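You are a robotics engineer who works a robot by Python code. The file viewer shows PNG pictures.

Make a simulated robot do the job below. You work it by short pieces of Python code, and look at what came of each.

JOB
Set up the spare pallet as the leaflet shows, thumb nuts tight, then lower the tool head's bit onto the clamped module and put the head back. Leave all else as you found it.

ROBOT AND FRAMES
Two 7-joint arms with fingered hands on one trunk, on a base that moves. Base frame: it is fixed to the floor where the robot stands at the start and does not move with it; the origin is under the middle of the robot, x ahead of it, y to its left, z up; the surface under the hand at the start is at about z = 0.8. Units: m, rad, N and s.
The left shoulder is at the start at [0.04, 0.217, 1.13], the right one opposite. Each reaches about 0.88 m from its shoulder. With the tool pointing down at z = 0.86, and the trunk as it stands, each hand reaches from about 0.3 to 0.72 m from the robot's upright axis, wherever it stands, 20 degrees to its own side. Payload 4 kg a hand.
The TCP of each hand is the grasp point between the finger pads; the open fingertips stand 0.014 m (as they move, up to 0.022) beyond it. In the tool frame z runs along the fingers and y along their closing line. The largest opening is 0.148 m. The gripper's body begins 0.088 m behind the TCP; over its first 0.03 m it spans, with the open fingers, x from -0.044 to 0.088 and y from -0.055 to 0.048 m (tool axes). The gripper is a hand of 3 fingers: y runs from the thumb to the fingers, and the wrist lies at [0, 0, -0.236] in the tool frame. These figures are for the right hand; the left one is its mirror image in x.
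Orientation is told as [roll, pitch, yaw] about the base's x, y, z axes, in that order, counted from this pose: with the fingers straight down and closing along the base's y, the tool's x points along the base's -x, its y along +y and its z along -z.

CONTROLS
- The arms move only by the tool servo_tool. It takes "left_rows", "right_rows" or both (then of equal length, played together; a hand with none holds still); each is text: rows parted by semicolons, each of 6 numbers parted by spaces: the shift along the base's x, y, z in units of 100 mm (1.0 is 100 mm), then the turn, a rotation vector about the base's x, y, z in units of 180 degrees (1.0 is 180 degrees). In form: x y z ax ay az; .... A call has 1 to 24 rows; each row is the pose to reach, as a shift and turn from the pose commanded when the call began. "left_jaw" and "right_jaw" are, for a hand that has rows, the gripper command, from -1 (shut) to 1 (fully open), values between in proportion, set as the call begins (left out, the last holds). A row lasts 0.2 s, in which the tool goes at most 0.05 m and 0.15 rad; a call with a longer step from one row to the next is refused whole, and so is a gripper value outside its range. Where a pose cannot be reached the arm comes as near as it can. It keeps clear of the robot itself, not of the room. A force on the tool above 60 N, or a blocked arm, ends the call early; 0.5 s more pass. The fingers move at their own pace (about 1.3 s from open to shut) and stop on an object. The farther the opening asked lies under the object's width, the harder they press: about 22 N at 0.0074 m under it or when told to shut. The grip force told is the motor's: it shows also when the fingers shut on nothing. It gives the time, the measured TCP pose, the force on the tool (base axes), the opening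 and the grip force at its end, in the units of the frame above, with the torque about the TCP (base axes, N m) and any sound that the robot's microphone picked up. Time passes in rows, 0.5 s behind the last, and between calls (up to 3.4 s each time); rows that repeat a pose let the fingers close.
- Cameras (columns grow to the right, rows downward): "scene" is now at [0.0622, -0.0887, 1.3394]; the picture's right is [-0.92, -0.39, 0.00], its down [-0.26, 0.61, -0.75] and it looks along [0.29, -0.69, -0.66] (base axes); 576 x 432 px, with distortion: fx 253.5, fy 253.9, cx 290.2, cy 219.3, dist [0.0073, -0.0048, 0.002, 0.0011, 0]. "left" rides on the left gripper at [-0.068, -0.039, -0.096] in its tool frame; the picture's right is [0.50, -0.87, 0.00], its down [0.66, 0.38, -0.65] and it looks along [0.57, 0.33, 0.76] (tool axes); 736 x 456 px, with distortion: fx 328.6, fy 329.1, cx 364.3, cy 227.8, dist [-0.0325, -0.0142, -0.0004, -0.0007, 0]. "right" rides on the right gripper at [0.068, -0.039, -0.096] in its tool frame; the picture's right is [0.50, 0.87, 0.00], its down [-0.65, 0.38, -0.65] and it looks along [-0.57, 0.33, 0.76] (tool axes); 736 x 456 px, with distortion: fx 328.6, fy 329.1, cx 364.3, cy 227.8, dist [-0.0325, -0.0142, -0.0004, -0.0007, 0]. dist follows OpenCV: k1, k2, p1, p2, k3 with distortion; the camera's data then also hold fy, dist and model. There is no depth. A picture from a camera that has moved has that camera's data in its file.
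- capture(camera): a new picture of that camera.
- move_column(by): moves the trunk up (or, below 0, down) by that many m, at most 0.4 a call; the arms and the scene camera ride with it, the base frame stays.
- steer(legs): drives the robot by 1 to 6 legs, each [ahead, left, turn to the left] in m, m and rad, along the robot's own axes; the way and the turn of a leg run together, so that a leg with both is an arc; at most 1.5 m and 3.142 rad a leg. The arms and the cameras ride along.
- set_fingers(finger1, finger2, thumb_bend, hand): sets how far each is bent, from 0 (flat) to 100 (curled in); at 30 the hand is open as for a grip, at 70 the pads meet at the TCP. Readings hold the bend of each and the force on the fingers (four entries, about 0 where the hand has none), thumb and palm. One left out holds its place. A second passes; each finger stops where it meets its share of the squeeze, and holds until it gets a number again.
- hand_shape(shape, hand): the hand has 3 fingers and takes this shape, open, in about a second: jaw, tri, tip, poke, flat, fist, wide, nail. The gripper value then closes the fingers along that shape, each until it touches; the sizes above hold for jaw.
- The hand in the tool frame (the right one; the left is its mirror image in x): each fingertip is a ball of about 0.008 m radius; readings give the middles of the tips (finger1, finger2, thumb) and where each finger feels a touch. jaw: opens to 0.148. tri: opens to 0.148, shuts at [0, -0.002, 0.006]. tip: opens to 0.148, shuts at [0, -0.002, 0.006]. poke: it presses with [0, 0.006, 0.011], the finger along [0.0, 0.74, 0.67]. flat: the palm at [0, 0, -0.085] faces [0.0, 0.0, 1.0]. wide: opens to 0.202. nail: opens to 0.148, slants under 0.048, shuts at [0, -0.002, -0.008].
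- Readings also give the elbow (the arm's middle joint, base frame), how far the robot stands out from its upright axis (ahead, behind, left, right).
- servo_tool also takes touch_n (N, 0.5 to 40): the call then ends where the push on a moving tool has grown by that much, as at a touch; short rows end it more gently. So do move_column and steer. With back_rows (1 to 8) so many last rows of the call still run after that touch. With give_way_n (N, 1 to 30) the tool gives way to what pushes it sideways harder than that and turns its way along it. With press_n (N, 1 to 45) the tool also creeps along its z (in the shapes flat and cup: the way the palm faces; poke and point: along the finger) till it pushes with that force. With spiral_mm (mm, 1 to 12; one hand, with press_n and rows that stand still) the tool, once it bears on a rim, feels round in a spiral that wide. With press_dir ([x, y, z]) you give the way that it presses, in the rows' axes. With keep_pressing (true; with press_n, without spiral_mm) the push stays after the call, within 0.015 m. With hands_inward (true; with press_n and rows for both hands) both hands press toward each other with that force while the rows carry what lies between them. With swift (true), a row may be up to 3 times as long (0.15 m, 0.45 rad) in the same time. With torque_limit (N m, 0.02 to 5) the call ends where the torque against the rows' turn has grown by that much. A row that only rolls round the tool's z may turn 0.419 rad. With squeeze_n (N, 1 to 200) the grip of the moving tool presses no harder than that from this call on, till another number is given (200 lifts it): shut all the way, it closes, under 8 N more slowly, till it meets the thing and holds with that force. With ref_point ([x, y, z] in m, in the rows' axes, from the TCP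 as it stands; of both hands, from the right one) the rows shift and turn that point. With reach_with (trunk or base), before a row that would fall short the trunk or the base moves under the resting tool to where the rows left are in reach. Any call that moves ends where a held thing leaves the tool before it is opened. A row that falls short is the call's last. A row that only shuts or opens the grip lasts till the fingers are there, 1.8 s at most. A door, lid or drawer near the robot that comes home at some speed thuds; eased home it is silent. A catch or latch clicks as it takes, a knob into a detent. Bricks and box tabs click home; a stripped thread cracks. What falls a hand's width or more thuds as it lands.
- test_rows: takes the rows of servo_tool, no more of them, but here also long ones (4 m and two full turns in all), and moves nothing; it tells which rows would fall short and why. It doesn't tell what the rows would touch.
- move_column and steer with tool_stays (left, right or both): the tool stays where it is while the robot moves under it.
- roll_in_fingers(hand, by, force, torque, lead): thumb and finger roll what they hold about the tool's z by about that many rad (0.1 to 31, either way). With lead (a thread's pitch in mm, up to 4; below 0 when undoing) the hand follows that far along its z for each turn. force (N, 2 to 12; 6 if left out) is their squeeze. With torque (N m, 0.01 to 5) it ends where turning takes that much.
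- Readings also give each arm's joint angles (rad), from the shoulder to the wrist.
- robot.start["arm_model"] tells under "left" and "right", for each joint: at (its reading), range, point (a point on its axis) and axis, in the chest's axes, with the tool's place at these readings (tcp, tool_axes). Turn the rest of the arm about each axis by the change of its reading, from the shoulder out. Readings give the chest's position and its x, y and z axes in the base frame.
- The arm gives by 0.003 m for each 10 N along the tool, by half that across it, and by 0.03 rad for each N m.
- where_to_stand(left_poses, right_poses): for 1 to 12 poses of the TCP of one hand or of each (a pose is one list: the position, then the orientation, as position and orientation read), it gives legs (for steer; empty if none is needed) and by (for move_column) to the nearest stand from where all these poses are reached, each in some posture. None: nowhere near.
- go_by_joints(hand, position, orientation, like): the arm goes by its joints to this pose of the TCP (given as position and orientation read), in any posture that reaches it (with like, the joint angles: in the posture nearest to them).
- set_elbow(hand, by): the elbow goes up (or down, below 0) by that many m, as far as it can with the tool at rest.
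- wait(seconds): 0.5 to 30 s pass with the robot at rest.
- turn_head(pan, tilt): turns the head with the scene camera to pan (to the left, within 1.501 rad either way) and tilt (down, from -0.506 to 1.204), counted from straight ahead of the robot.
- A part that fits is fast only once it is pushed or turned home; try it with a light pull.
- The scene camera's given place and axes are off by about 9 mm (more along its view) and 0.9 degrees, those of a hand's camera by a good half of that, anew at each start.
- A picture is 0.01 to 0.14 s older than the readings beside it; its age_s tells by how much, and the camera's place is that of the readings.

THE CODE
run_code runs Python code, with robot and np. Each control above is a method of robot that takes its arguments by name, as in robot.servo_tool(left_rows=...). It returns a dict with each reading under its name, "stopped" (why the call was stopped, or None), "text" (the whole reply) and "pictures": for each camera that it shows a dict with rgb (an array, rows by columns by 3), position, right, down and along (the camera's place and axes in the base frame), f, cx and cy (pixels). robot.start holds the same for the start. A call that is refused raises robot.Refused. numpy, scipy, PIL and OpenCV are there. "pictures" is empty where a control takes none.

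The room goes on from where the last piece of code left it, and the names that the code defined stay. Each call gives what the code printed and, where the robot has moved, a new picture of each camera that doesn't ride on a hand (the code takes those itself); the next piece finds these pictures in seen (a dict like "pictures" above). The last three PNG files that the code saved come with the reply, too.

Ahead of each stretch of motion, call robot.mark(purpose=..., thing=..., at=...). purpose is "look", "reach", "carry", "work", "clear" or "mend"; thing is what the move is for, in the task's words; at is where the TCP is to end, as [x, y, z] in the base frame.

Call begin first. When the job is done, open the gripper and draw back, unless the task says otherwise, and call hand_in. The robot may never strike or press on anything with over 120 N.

Request:
begin()

```text
The code runs in /workdir/runs/start0.
clock: 0.0
left_position: [0.4527, -0.0126, 1.0181]
left_orientation: [0.001, 0.002, 0.003]
left_force: [0.0, 0.3, 0.4]
left_moment: [-0.01, 0.04, -0.03]
left_gripper_width: 0.1478
left_grip_force: 0.1
left_shape: jaw
left_bend: [30.0, 30.0, 30.0]
left_finger forces: [0.1, 0.0, 0.1, 0.0, 0.0, 0.0]
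left_fingertips: [[-0.0708, 0.0412, 0.0073], [0.0707, 0.0414, 0.0059], [0.0001, -0.0821, 0.0065]]
left_joint angles: [1.792, 0.204, -1.461, 1.656, -2.059, 2.103, -0.808]
left_elbow: [0.3956, 0.2619, 1.2125]
right_position: [0.3549, -0.4161, 0.9243]
right_orientation: [0.0, 0.0, 0.001]
right_force: [0.1, 1.0, 0.1]
right_moment: [0.0, -0.01, -0.02]
right_gripper_width: 0.1479
right_grip_force: 0.0
right_shape: jaw
right_bend: [30.0, 30.0, 30.0]
right_finger forces: [0.0, 0.0, 0.0, 0.1, 0.1, 0.0]
right_fingertips: [[0.0708, 0.0402, 0.0058], [-0.0703, 0.0402, 0.0061], [-0.0002, -0.0815, 0.0063]]
right_joint angles: [-0.382, 1.993, 0.187, 2.142, -1.744, 1.393, 1.822]
right_elbow: [0.1241, -0.5496, 1.2608]
trunk travel left (down, up): [-0.3, 0.206]
robot x, y, heading: [0.0005, -0.0044, 0.001]
stands out: [0.547, 0.276, 0.317, 0.63]
chest position: [0.0037, -0.001, 1.1282]
chest axes: [[1.0, 0.0, -0.0039], [0.0, 1.0, 0.0019], [0.0039, -0.0019, 1.0]]
head pan, tilt: [-1.164, 0.717]
at 0 s; pictures: scene
```

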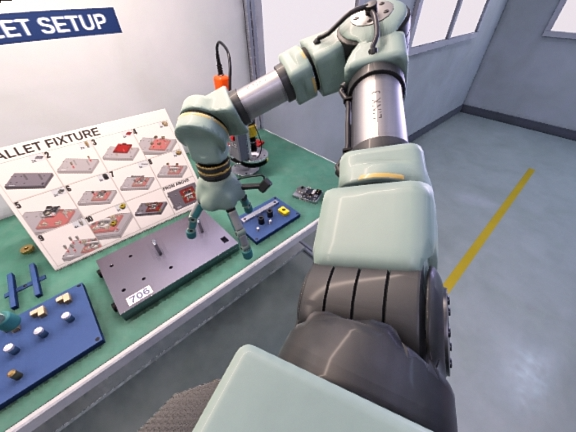

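```python
from PIL import Image
import cv2, json
print({k:(v if k not in ('pictures','text') else None) for k,v in robot.start.items()})
def save(p,name,scale=1):
    im=Image.fromarray(p['rgb'])
    if scale!=1: im=im.resize((int(im.width*scale),int(im.height*scale)),Image.LANCZOS)
    im.save(name)
P={}
for c in ['scene','left','right']:
    r=robot.capture(camera=c)
    p=r['pictures'][c]
    P[c]=p
    print(c,{k:v for k,v in p.items() if k!='rgb'})
    save(p,c+'.png',2)
```

```text
{'stopped': None, 'text': None, 'clock': 0.0, 'left_position': [0.4527, -0.0126, 1.0181], 'left_orientation': [0.001, 0.002, 0.003], 'left_force': [0.0, 0.3, 0.4], 'left_moment': [-0.01, 0.04, -0.03], 'left_gripper_width': 0.1478, 'left_grip_force': 0.1, 'left_shape': 'jaw', 'left_bend': [30.0, 30.0, 30.0], 'left_finger forces': [0.1, 0.0, 0.1, 0.0, 0.0, 0.0], 'left_fingertips': [[-0.0708, 0.0412, 0.0073], [0.0707, 0.0414, 0.0059], [0.0001, -0.0821, 0.0065]], 'left_joint angles': [1.792, 0.204, -1.461, 1.656, -2.059, 2.103, -0.808], 'left_elbow': [0.3956, 0.2619, 1.2125], 'right_position': [0.3549, -0.4161, 0.9243], 'right_orientation': [0.0, 0.0, 0.001], 'right_force': [0.1, 1.0, 0.1], 'right_moment': [0.0, -0.01, -0.02], 'right_gripper_width': 0.1479, 'right_grip_force': 0.0, 'right_shape': 'jaw', 'right_bend': [30.0, 30.0, 30.0], 'right_finger forces': [0.0, 0.0, 0.0, 0.1, 0.1, 0.0], 'right_fingertips': [[0.0708, 0.0402, 0.0058], [-0.0703, 0.0402, 0.0061], [-0.0002, -0.0815, 0.0063]], 'right_joint angles': [-0.382, 1.993, 0.187, 2.142, -1.744, 1.393, 1.822], 'right_elbow': [0.1241, -0.5496, 1.2608], 'trunk travel left (down, up)': [-0.3, 0.206], 'robot x, y, heading': [0.0005, -0.0044, 0.001], 'stands out': [0.547, 0.276, 0.317, 0.63], 'chest position': [0.0037, -0.001, 1.1282], 'chest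 axes': [[1.0, 0.0, -0.0039], [0.0, 1.0, 0.0019], [0.0039, -0.0019, 1.0]], 'head pan, tilt': [-1.164, 0.717], 'pictures': None, 'arm_model': {'left': {'at': [1.79315, 0.20438, -1.46067, 1.65684, -2.05984, 2.10347, -0.80844], 'range': [[-1.15192, 2.96706], [-0.40143, 2.56563], [-2.56563, 2.56563], [0.03491, 2.51327], [-2.86234, 2.86234], [-2.86234, 2.86234], [-3.00197, 3.00197]], 'point': [[0.0356, 0.1485, 0.0007], [0.0356, 0.2187, 0.0006], [0.1402, 0.241, 0.0246], [0.3893, 0.2637, 0.0853], [0.4263, 0.1796, 0.1042], [0.4431, -0.0068, 0.1297], [0.4435, -0.0071, 0.0747]], 'axis': [[0.0, -1.0, 0.0019], [-0.2243, 0.0018, 0.9745], [-0.9542, -0.2033, -0.2193], [0.2447, -0.1095, -0.9634], [-0.0892, 0.9868, -0.1348], [0.5939, 0.6291, 0.5015], [-0.0062, 0.0037, 1.0]], 'slides': [False, False, False, False, False, False, False], 'tcp': [0.4446, -0.0077, -0.106], 'tool_axes': [[-1.0, -0.0017, -0.0062], [-0.0017, 1.0, -0.0037], [0.0062, -0.0037, -1.0]]}, 'right': {'at': [-0.38223, 1.99247, 0.18658, 2.14134, -1.74376, 1.39225, 1.82212], 'range': [[-1.15192, 2.96706], [-0.40143, 2.56563], [-2.56563, 2.56563], [0.03491, 2.51327], [-2.86234, 2.86234], [-2.86234, 2.86234], [-3.00197, 3.00197]], 'point': [[0.0356, -0.1443, 0.0012], [0.0356, -0.2144, 0.0014], [0.0522, -0.3143, 0.0432], [0.1202, -0.5451, 0.1347], [0.2056, -0.5175, 0.1073], [0.3452, -0.4125, 0.0356], [0.3456, -0.4126, -0.0194]], 'axis': [[0.0, -1.0, 0.0019], [-0.9293, 0.0007, 0.3694], [0.1512, -0.9117, 0.3821], [0.1588, 0.4039, 0.9009], [0.7394, 0.556, -0.3796], [-0.2119, 0.8376, -0.5036], [0.0069, -0.0023, -1.0]], 'slides': [False, False, False, False, False, False, False], 'tcp': [0.3468, -0.413, -0.2001], 'tool_axes': [[-1.0, 0.0001, -0.0069], [0.0001, 1.0, -0.0023], [0.0069, -0.0023, -1.0]]}}}
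scene {'position': array([ 0.0622, -0.0887,  1.3394]), 'right': array([-0.9187, -0.3949,  0.0028]), 'down': array([-0.2628,  0.6059, -0.7509]), 'along': array([ 0.2948, -0.6906, -0.6605]), 'f': 253.5, 'cx': 290.2, 'cy': 219.3, 'fy': 253.9, 'dist': array([ 0.0073, -0.0048,  0.002 ,  0.0011,  0.    ]), 'model': 'radial', 'age_s': 0.028}
left {'position': array([ 0.5206, -0.0499,  1.1143]), 'right': array([-5.001e-01, -8.660e-01,  6.000e-04]), 'down': array([-0.6538,  0.378 ,  0.6555]), 'along': array([-0.5678,  0.3274, -0.7552]), 'f': 328.6, 'cx': 364.3, 'cy': 227.8, 'fy': 329.1, 'dist': array([-0.0325, -0.0142, -0.0004, -0.0007,  0.    ]), 'model': 'radial', 'age_s': 0.03}
right {'position': array([ 0.2865, -0.4558,  1.0196]), 'right': array([-0.5003,  0.8659,  0.0025]), 'down': array([0.6564, 0.3774, 0.6533]), 'along': array([ 0.5647,  0.3285, -0.7572]), 'f': 328.6, 'cx': 364.3, 'cy': 227.8, 'fy': 329.1, 'dist': array([-0.0325, -0.0142, -0.0004, -0.0007,  0.    ]), 'model': 'radial', 'age_s': 0.019}
at 0 s; pictures: scene.png, left.png, right.png
```

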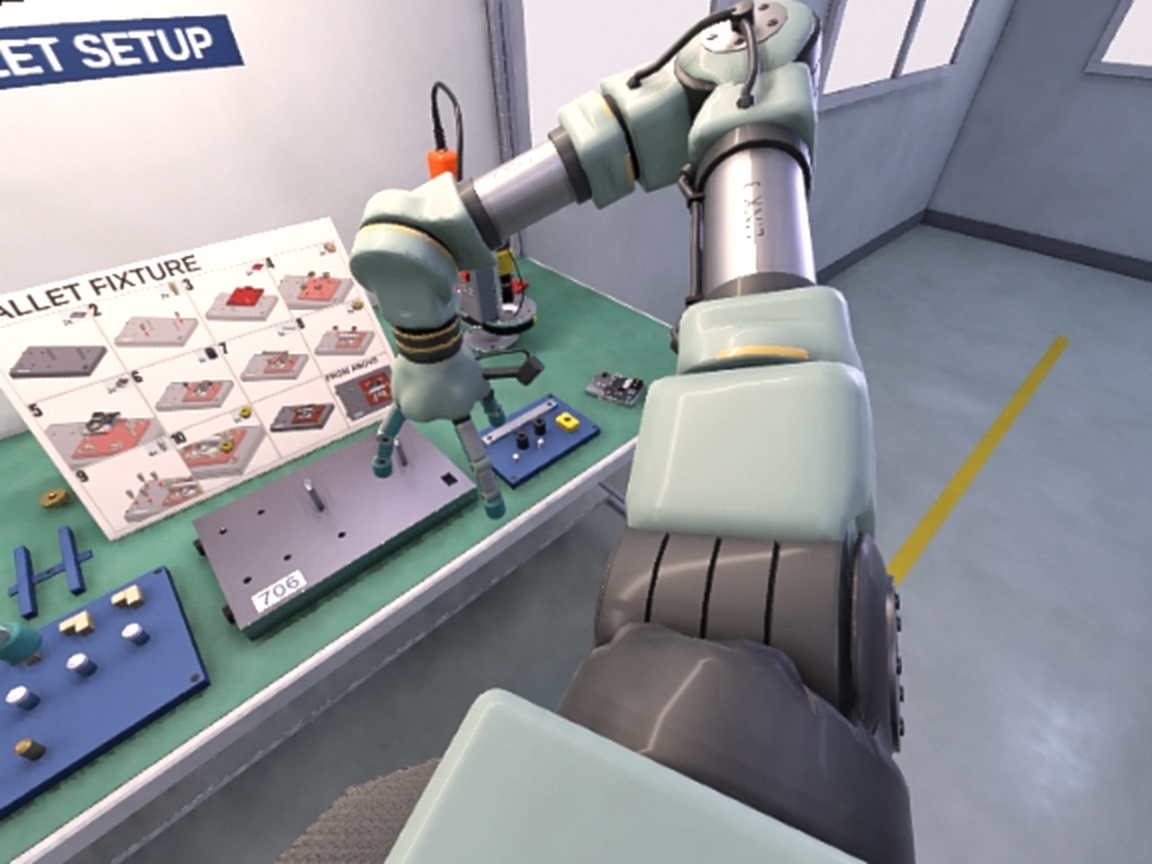

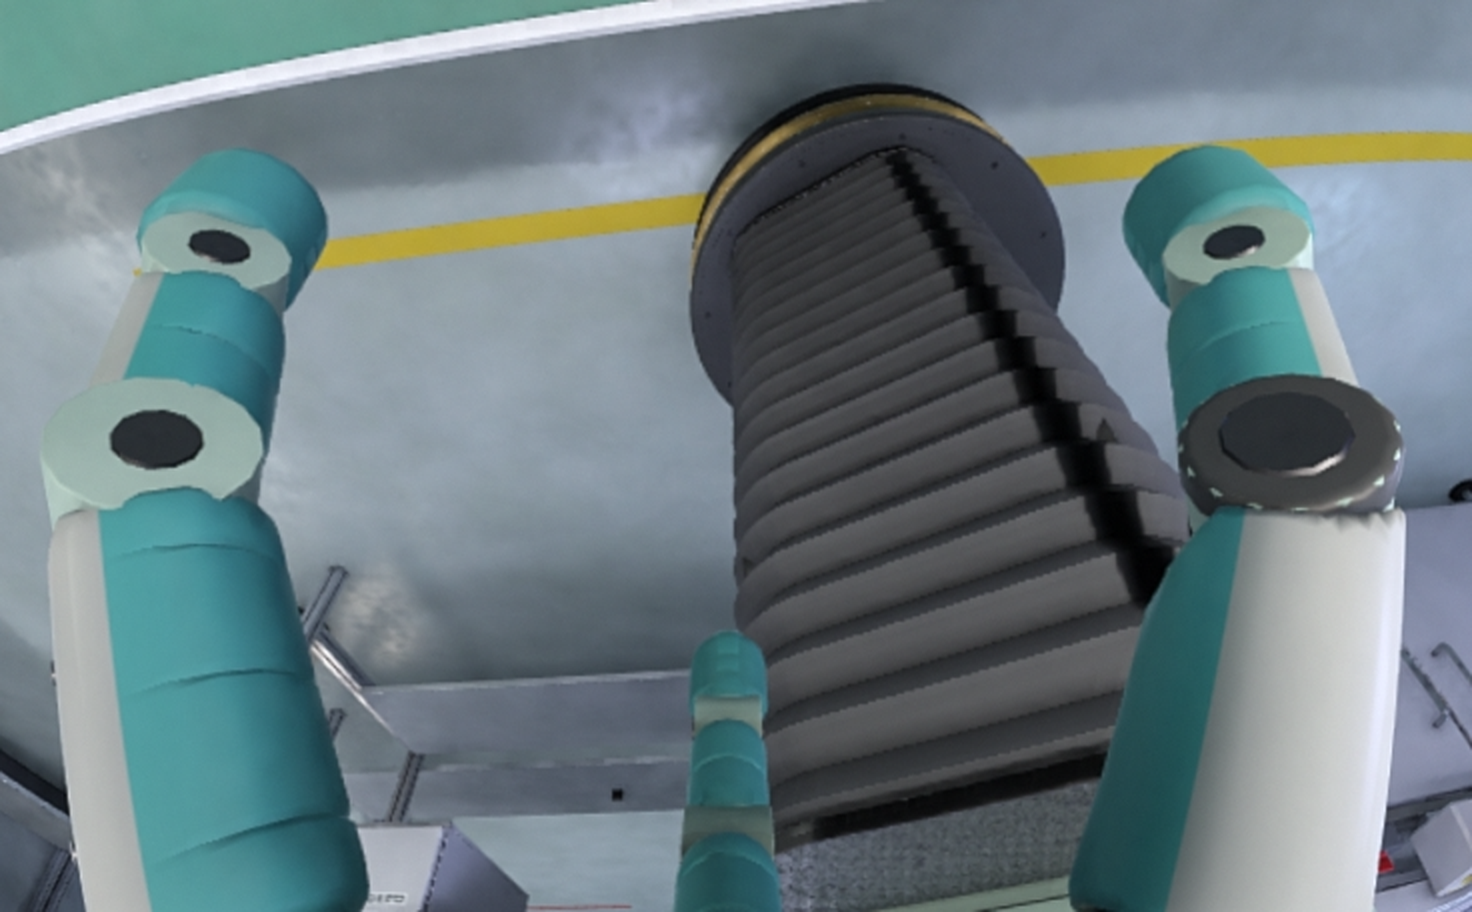

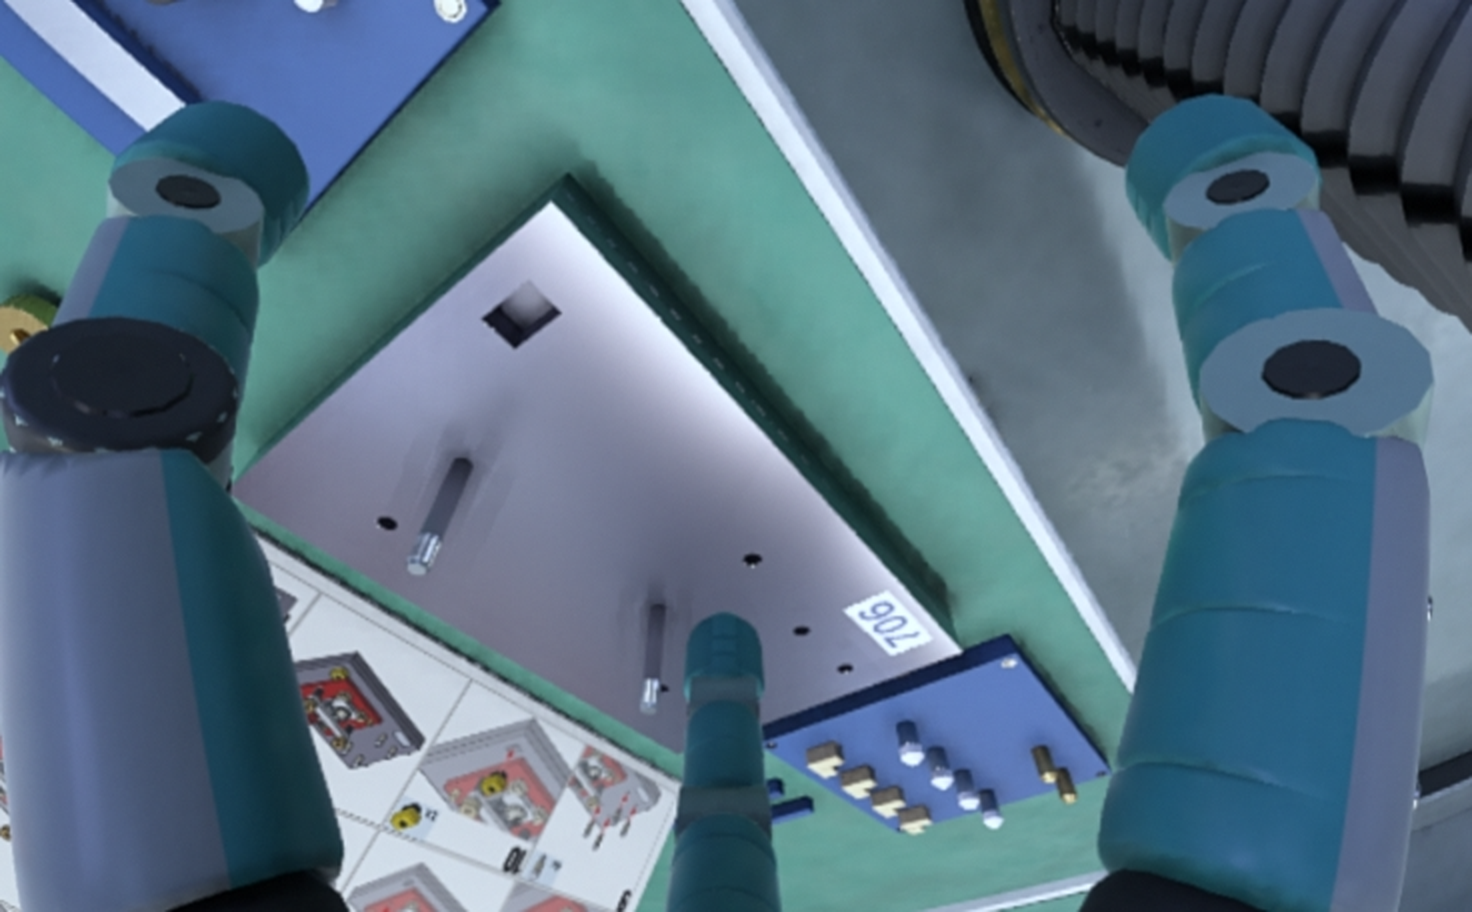

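```python
robot.mark(purpose="look", thing="leaflet and parts", at=[0.3549,-0.4161,0.9243])
r=robot.turn_head(pan=-0.55,tilt=0.65)
print(r['text'])
p=robot.capture(camera='scene')['pictures']['scene']; S1=p
save(p,'s1.png',2.5)
print({k:v for k,v in p.items() if k!='rgb'})
```

```text
clock: 1.4
left_position: [0.4522, -0.0122, 1.0178]
left_orientation: [0.003, 0.002, 0.003]
left_force: [0.1, -0.8, 0.0]
left_moment: [0.02, 0.02, 0.01]
left_gripper_width: 0.1478
left_grip_force: 0.1
left_shape: jaw
left_bend: [30.0, 30.0, 30.0]
left_finger forces: [0.1, 0.1, 0.1, 0.0, 0.1, 0.0]
left_fingertips: [[-0.0708, 0.0412, 0.0073], [0.0707, 0.0414, 0.0059], [0.0001, -0.0821, 0.0065]]
left_joint angles: [1.792, 0.204, -1.461, 1.658, -2.059, 2.105, -0.808]
left_elbow: [0.3946, 0.263, 1.2142]
right_position: [0.3549, -0.4164, 0.9247]
right_orientation: [0.002, 0.0, 0.001]
right_force: [0.5, 0.0, 0.5]
right_moment: [-0.02, -0.02, -0.01]
right_gripper_width: 0.1479
right_grip_force: 0.1
right_shape: jaw
right_bend: [30.0, 30.0, 30.0]
right_finger forces: [0.0, 0.0, 0.0, 0.1, 0.0, 0.0]
right_fingertips: [[0.0708, 0.0402, 0.0058], [-0.0703, 0.0402, 0.0061], [-0.0002, -0.0815, 0.0063]]
right_joint angles: [-0.38, 1.991, 0.185, 2.14, -1.742, 1.395, 1.819]
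right_elbow: [0.1241, -0.5496, 1.2608]
trunk travel left (down, up): [-0.3, 0.206]
robot x, y, heading: [0.0005, -0.0044, 0.001]
stands out: [0.547, 0.276, 0.317, 0.63]
chest position: [0.0037, -0.001, 1.1282]
chest axes: [[1.0, 0.0, -0.0039], [0.0, 1.0, 0.0019], [0.0039, -0.0019, 1.0]]
head pan, tilt: [-0.55, 0.649]
{'position': array([ 0.108 , -0.0532,  1.3459]), 'right': array([-5.223e-01, -8.528e-01,  4.000e-04]), 'down': array([-0.5181,  0.3169, -0.7944]), 'along': array([ 0.6773, -0.4151, -0.6074]), 'f': 253.5, 'cx': 290.2, 'cy': 219.3, 'fy': 253.9, 'dist': array([ 0.0073, -0.0048,  0.002 ,  0.0011,  0.    ]), 'model': 'radial', 'age_s': 0.037}
at 1 s; pictures: scene, s1.png
```

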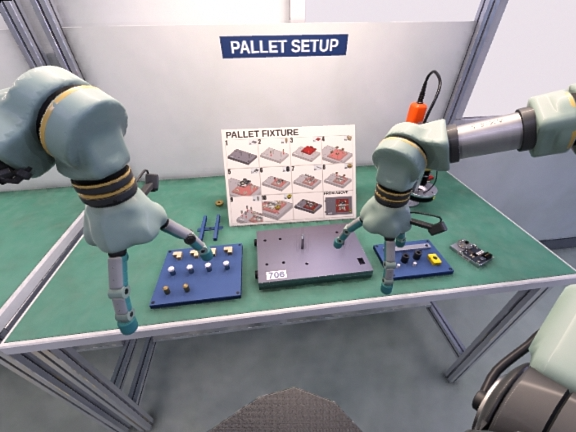

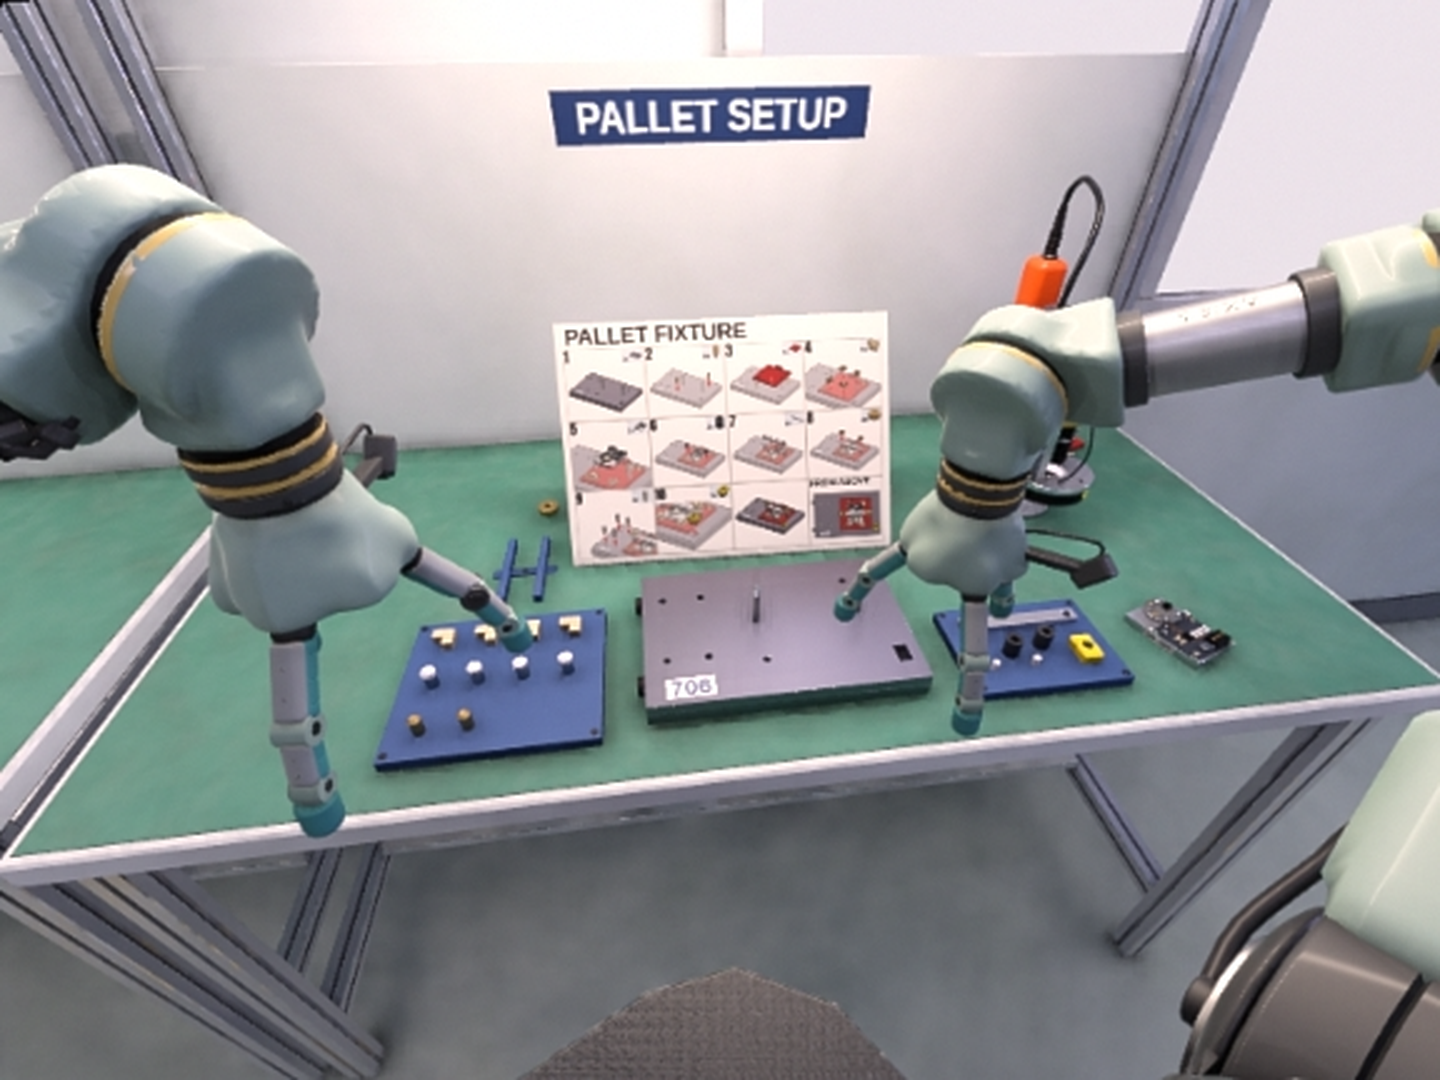

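```python
def crop(p,box,name,scale=6):
    rgb=p['rgb'] if isinstance(p,dict) else p
    im=Image.fromarray(rgb).crop(box)
    im=im.resize((int(im.width*scale),int(im.height*scale)),Image.BICUBIC)
    im.save(name)
crop(S1,(215,118,365,232),'a.png',9)
crop(P['scene'],(0,100,210,275),'b.png',7)
crop(S1,(360,60,510,290),'c.png',6)
```

```text
at 1 s; pictures: a.png, b.png, c.png
```

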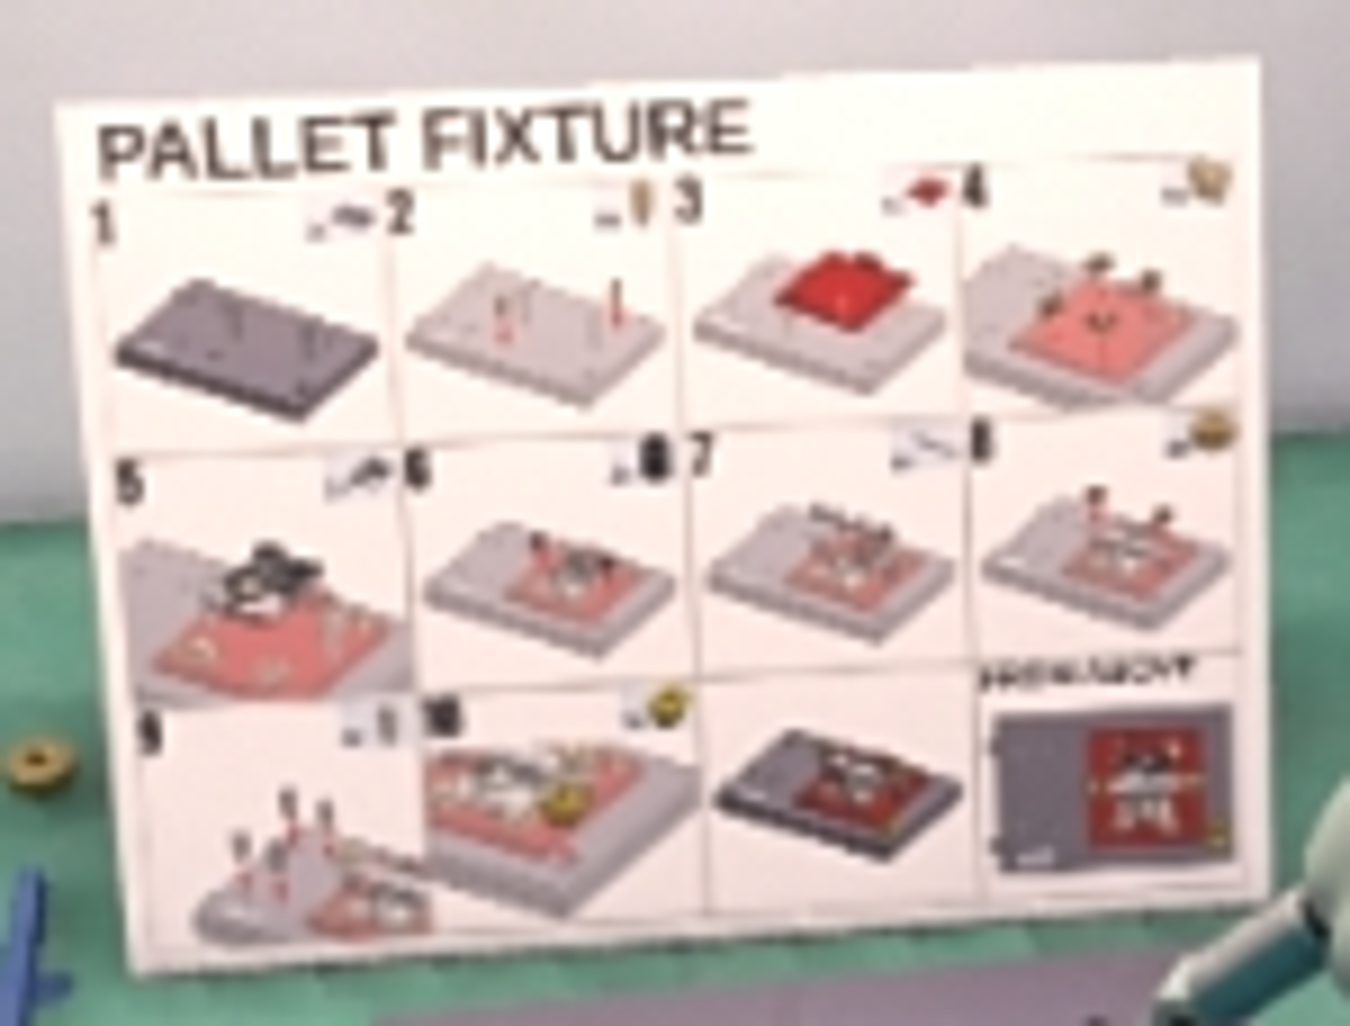

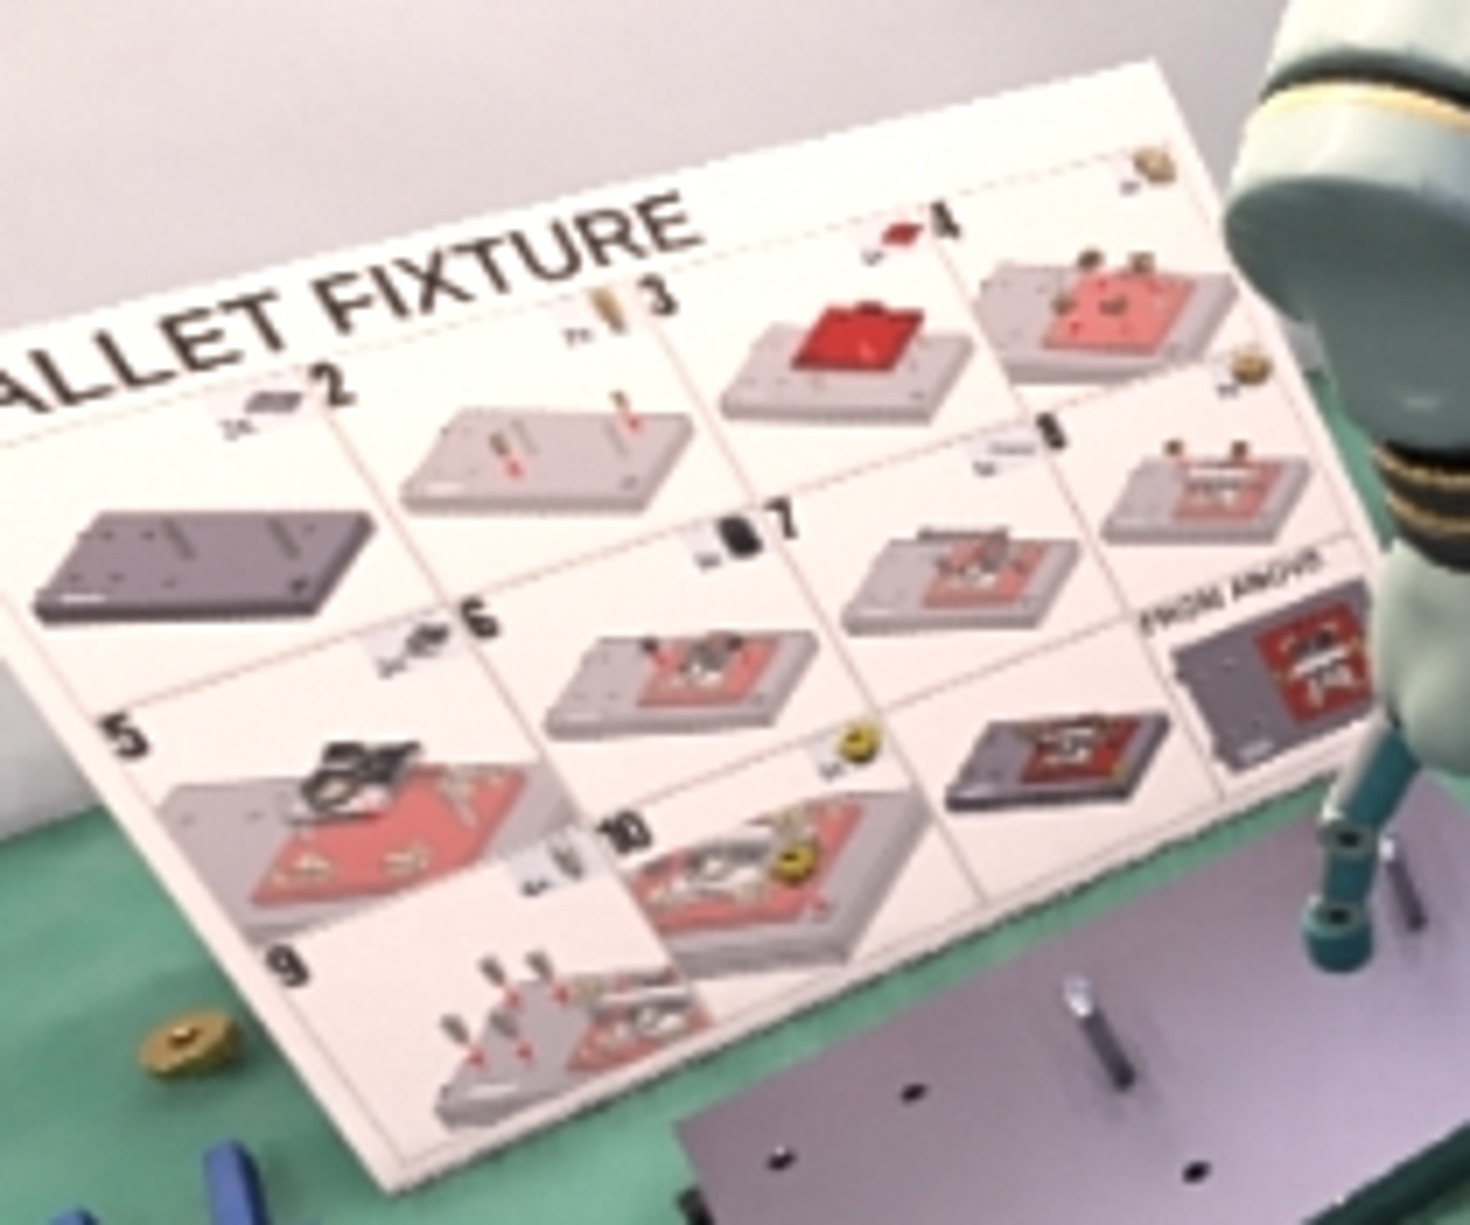

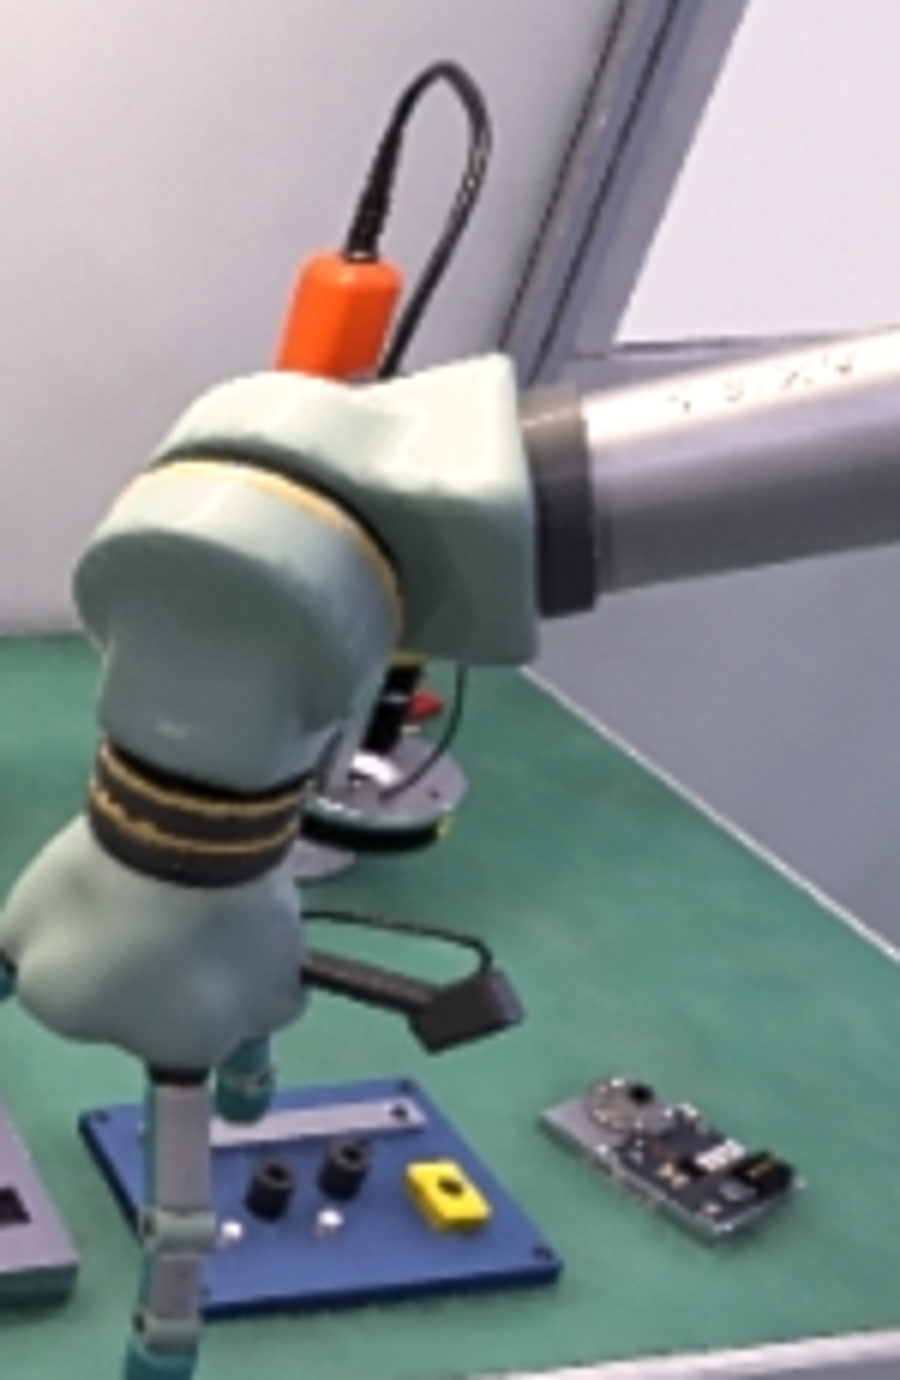

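```python
robot.mark(purpose="look", thing="red plate of the leaflet", at=[0.3549,-0.4161,0.9243])
r=robot.turn_head(pan=0.6,tilt=0.5)
p=robot.capture(camera='scene')['pictures']['scene']; S2=p
save(p,'s2.png',2.5)
print({k:v for k,v in p.items() if k!='rgb'})
```

```text
{'position': array([0.1097, 0.0553, 1.361 ]), 'right': array([ 0.5647, -0.8253, -0.0037]), 'down': array([-0.3989, -0.269 , -0.8767]), 'along': array([ 0.7225,  0.4966, -0.4811]), 'f': 253.5, 'cx': 290.2, 'cy': 219.3, 'fy': 253.9, 'dist': array([ 0.0073, -0.0048,  0.002 ,  0.0011,  0.    ]), 'model': 'radial', 'age_s': 0.039}
at 3 s; pictures: scene, s2.png
```

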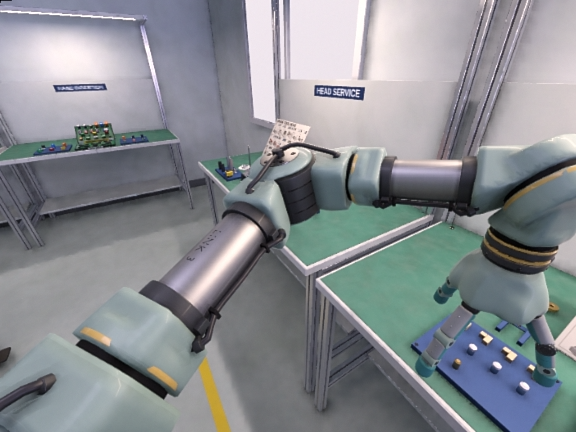

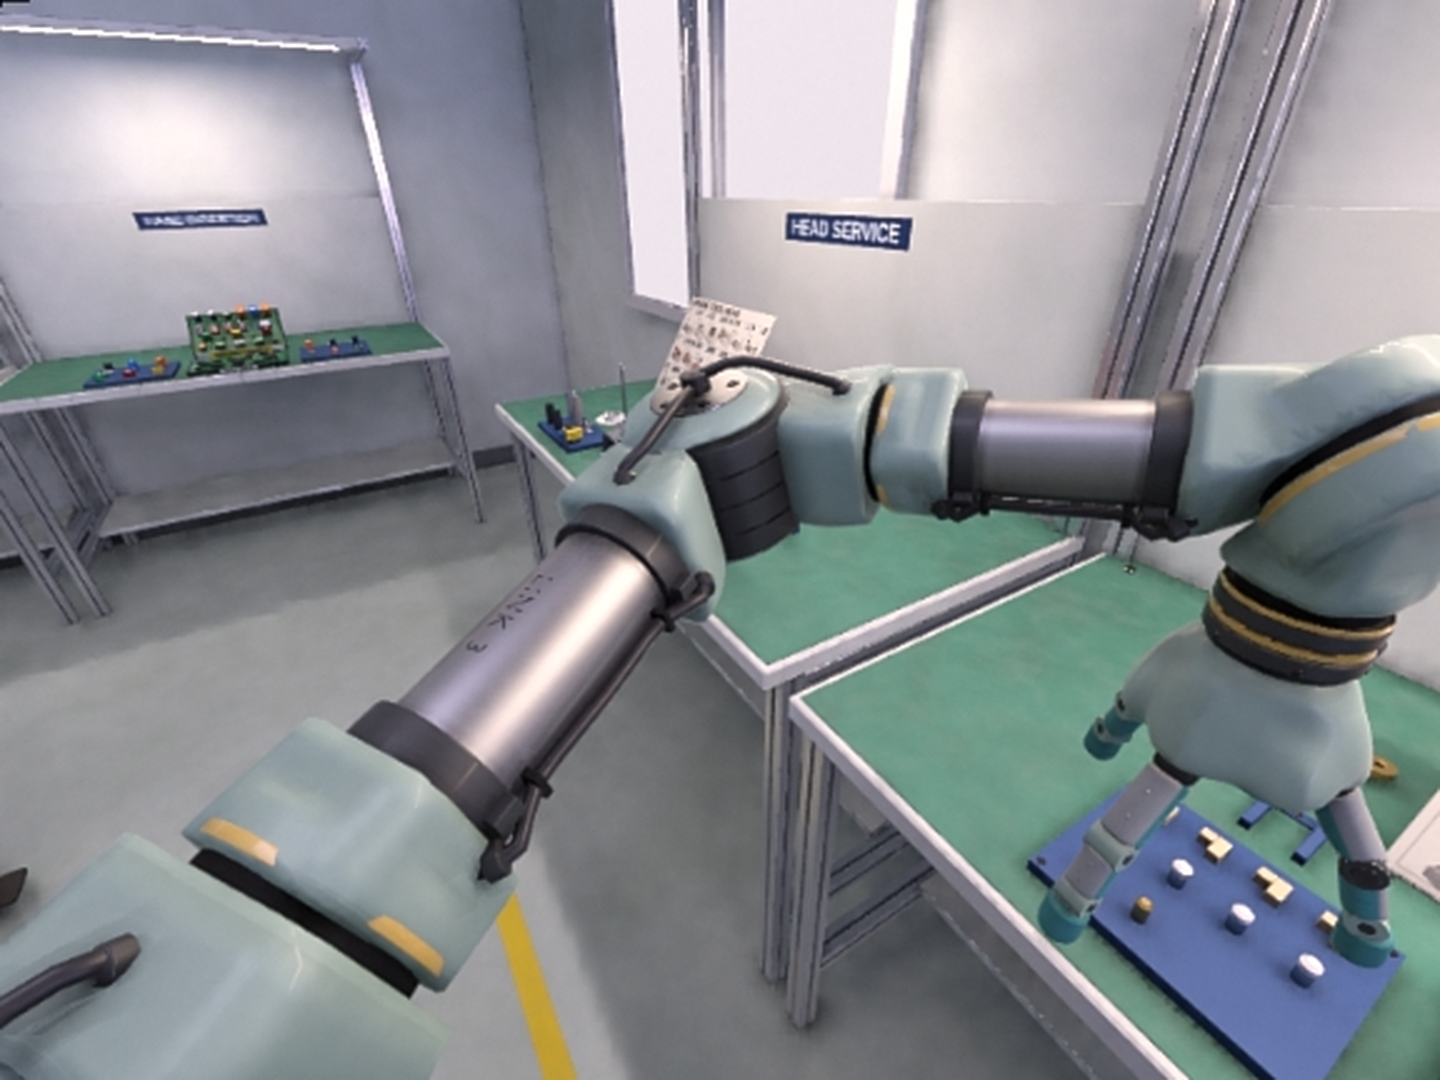

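```python
r=robot.turn_head(pan=1.5,tilt=0.35)
p=robot.capture(camera='scene')['pictures']['scene']; S3=p
save(p,'s3.png',2.5)
print({k:v for k,v in p.items() if k!='rgb'})
im=Image.fromarray(P['left']['rgb']).rotate(180).resize((1472,912),Image.LANCZOS); im.save('l.png')
```

```text
{'position': array([0.0327, 0.1024, 1.3767]), 'right': array([ 0.9975, -0.0702, -0.004 ]), 'down': array([-0.0279, -0.342 , -0.9393]), 'along': array([ 0.0646,  0.9371, -0.3431]), 'f': 253.5, 'cx': 290.2, 'cy': 219.3, 'fy': 253.9, 'dist': array([ 0.0073, -0.0048,  0.002 ,  0.0011,  0.    ]), 'model': 'radial', 'age_s': 0.038}
at 5 s; pictures: scene, s3.png, l.png
```

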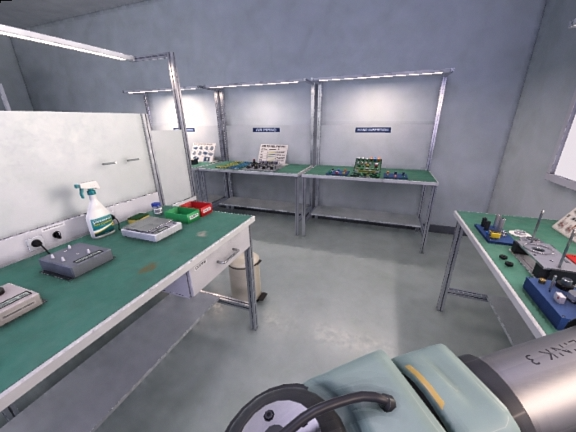

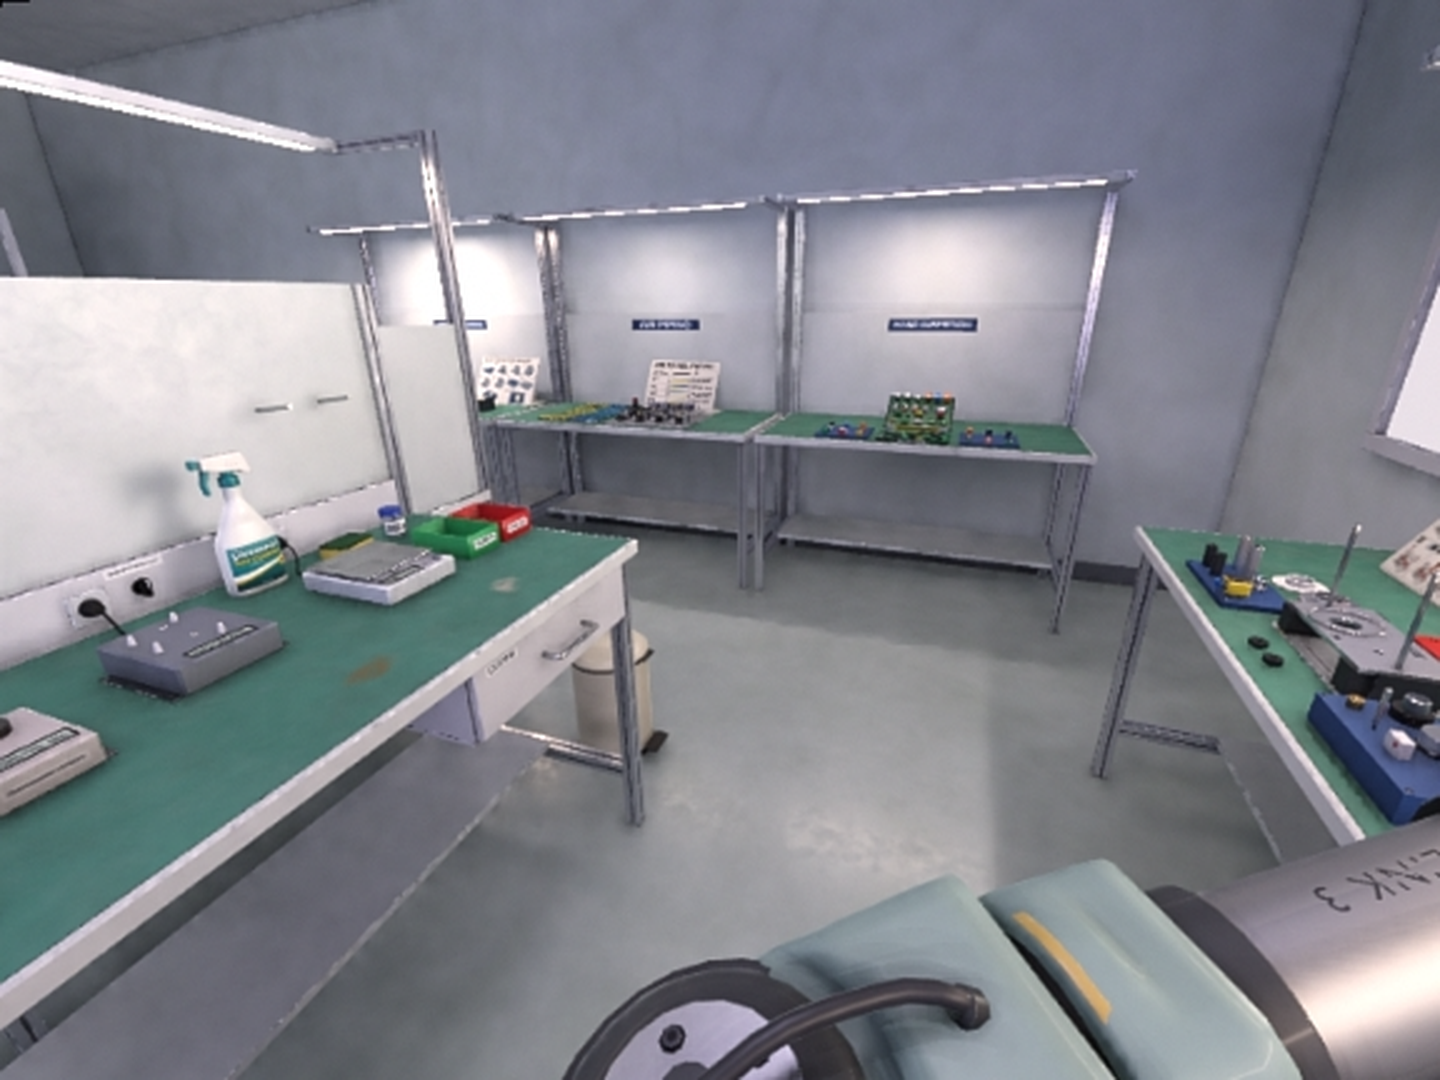

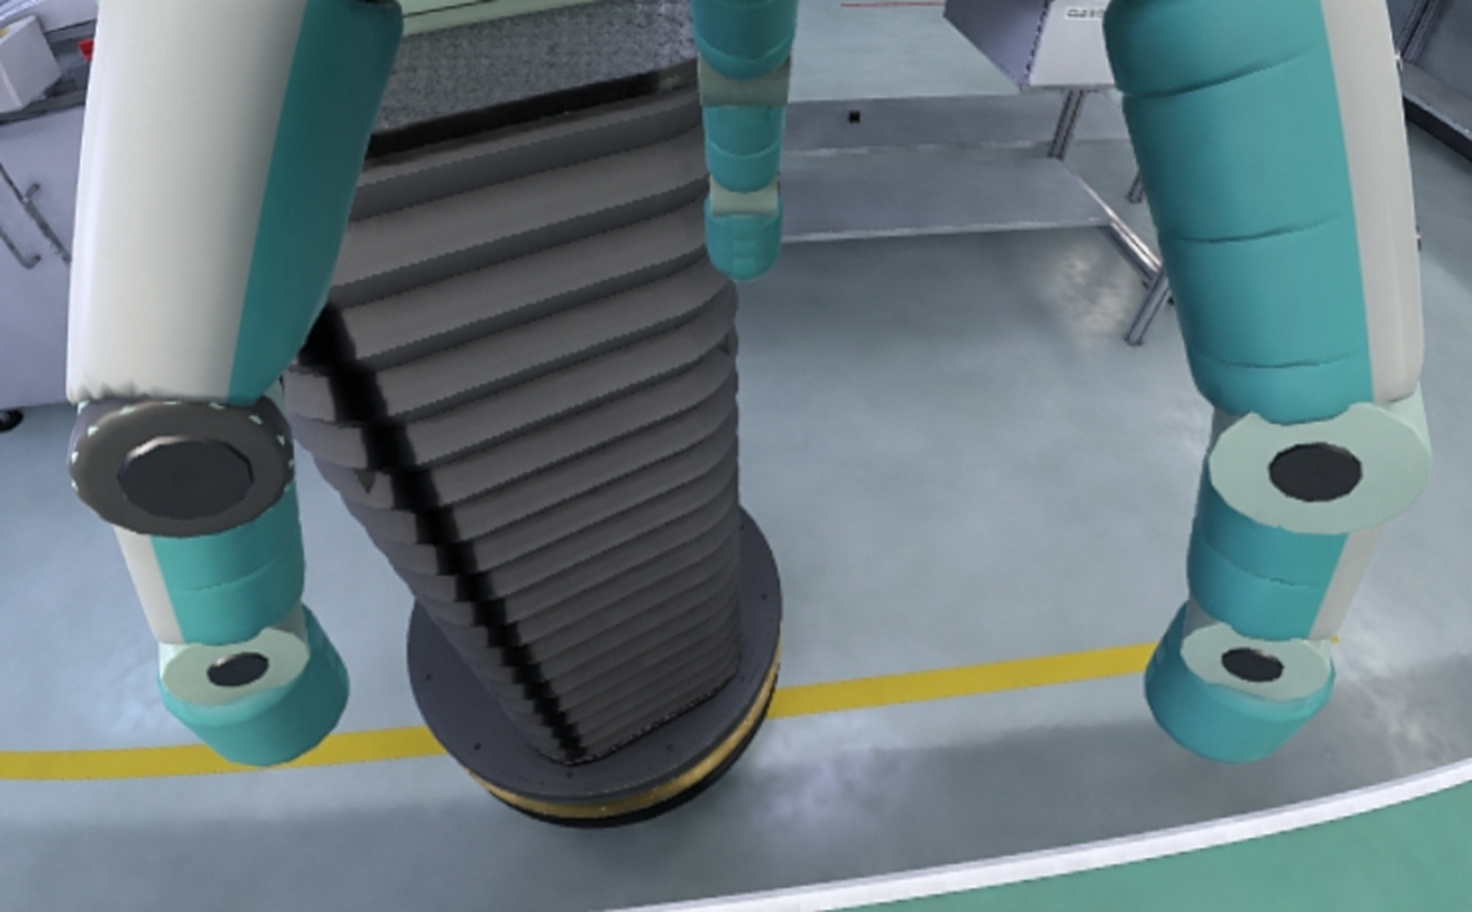

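```python
r=robot.turn_head(pan=1.1,tilt=0.35)
p=robot.capture(camera='scene')['pictures']['scene']; S4=p
save(p,'s4.png',2.5)
crop(p,(290,130,500,300),'a.png',7)
print({k:v for k,v in p.items() if k!='rgb'})
```

```text
{'position': array([0.0731, 0.0912, 1.3766]), 'right': array([ 0.8906, -0.4547, -0.0042]), 'down': array([-0.1603, -0.3051, -0.9387]), 'along': array([ 0.4256,  0.8367, -0.3446]), 'f': 253.5, 'cx': 290.2, 'cy': 219.3, 'fy': 253.9, 'dist': array([ 0.0073, -0.0048,  0.002 ,  0.0011,  0.    ]), 'model': 'radial', 'age_s': 0.04}
at 6 s; pictures: scene, s4.png, a.png
```

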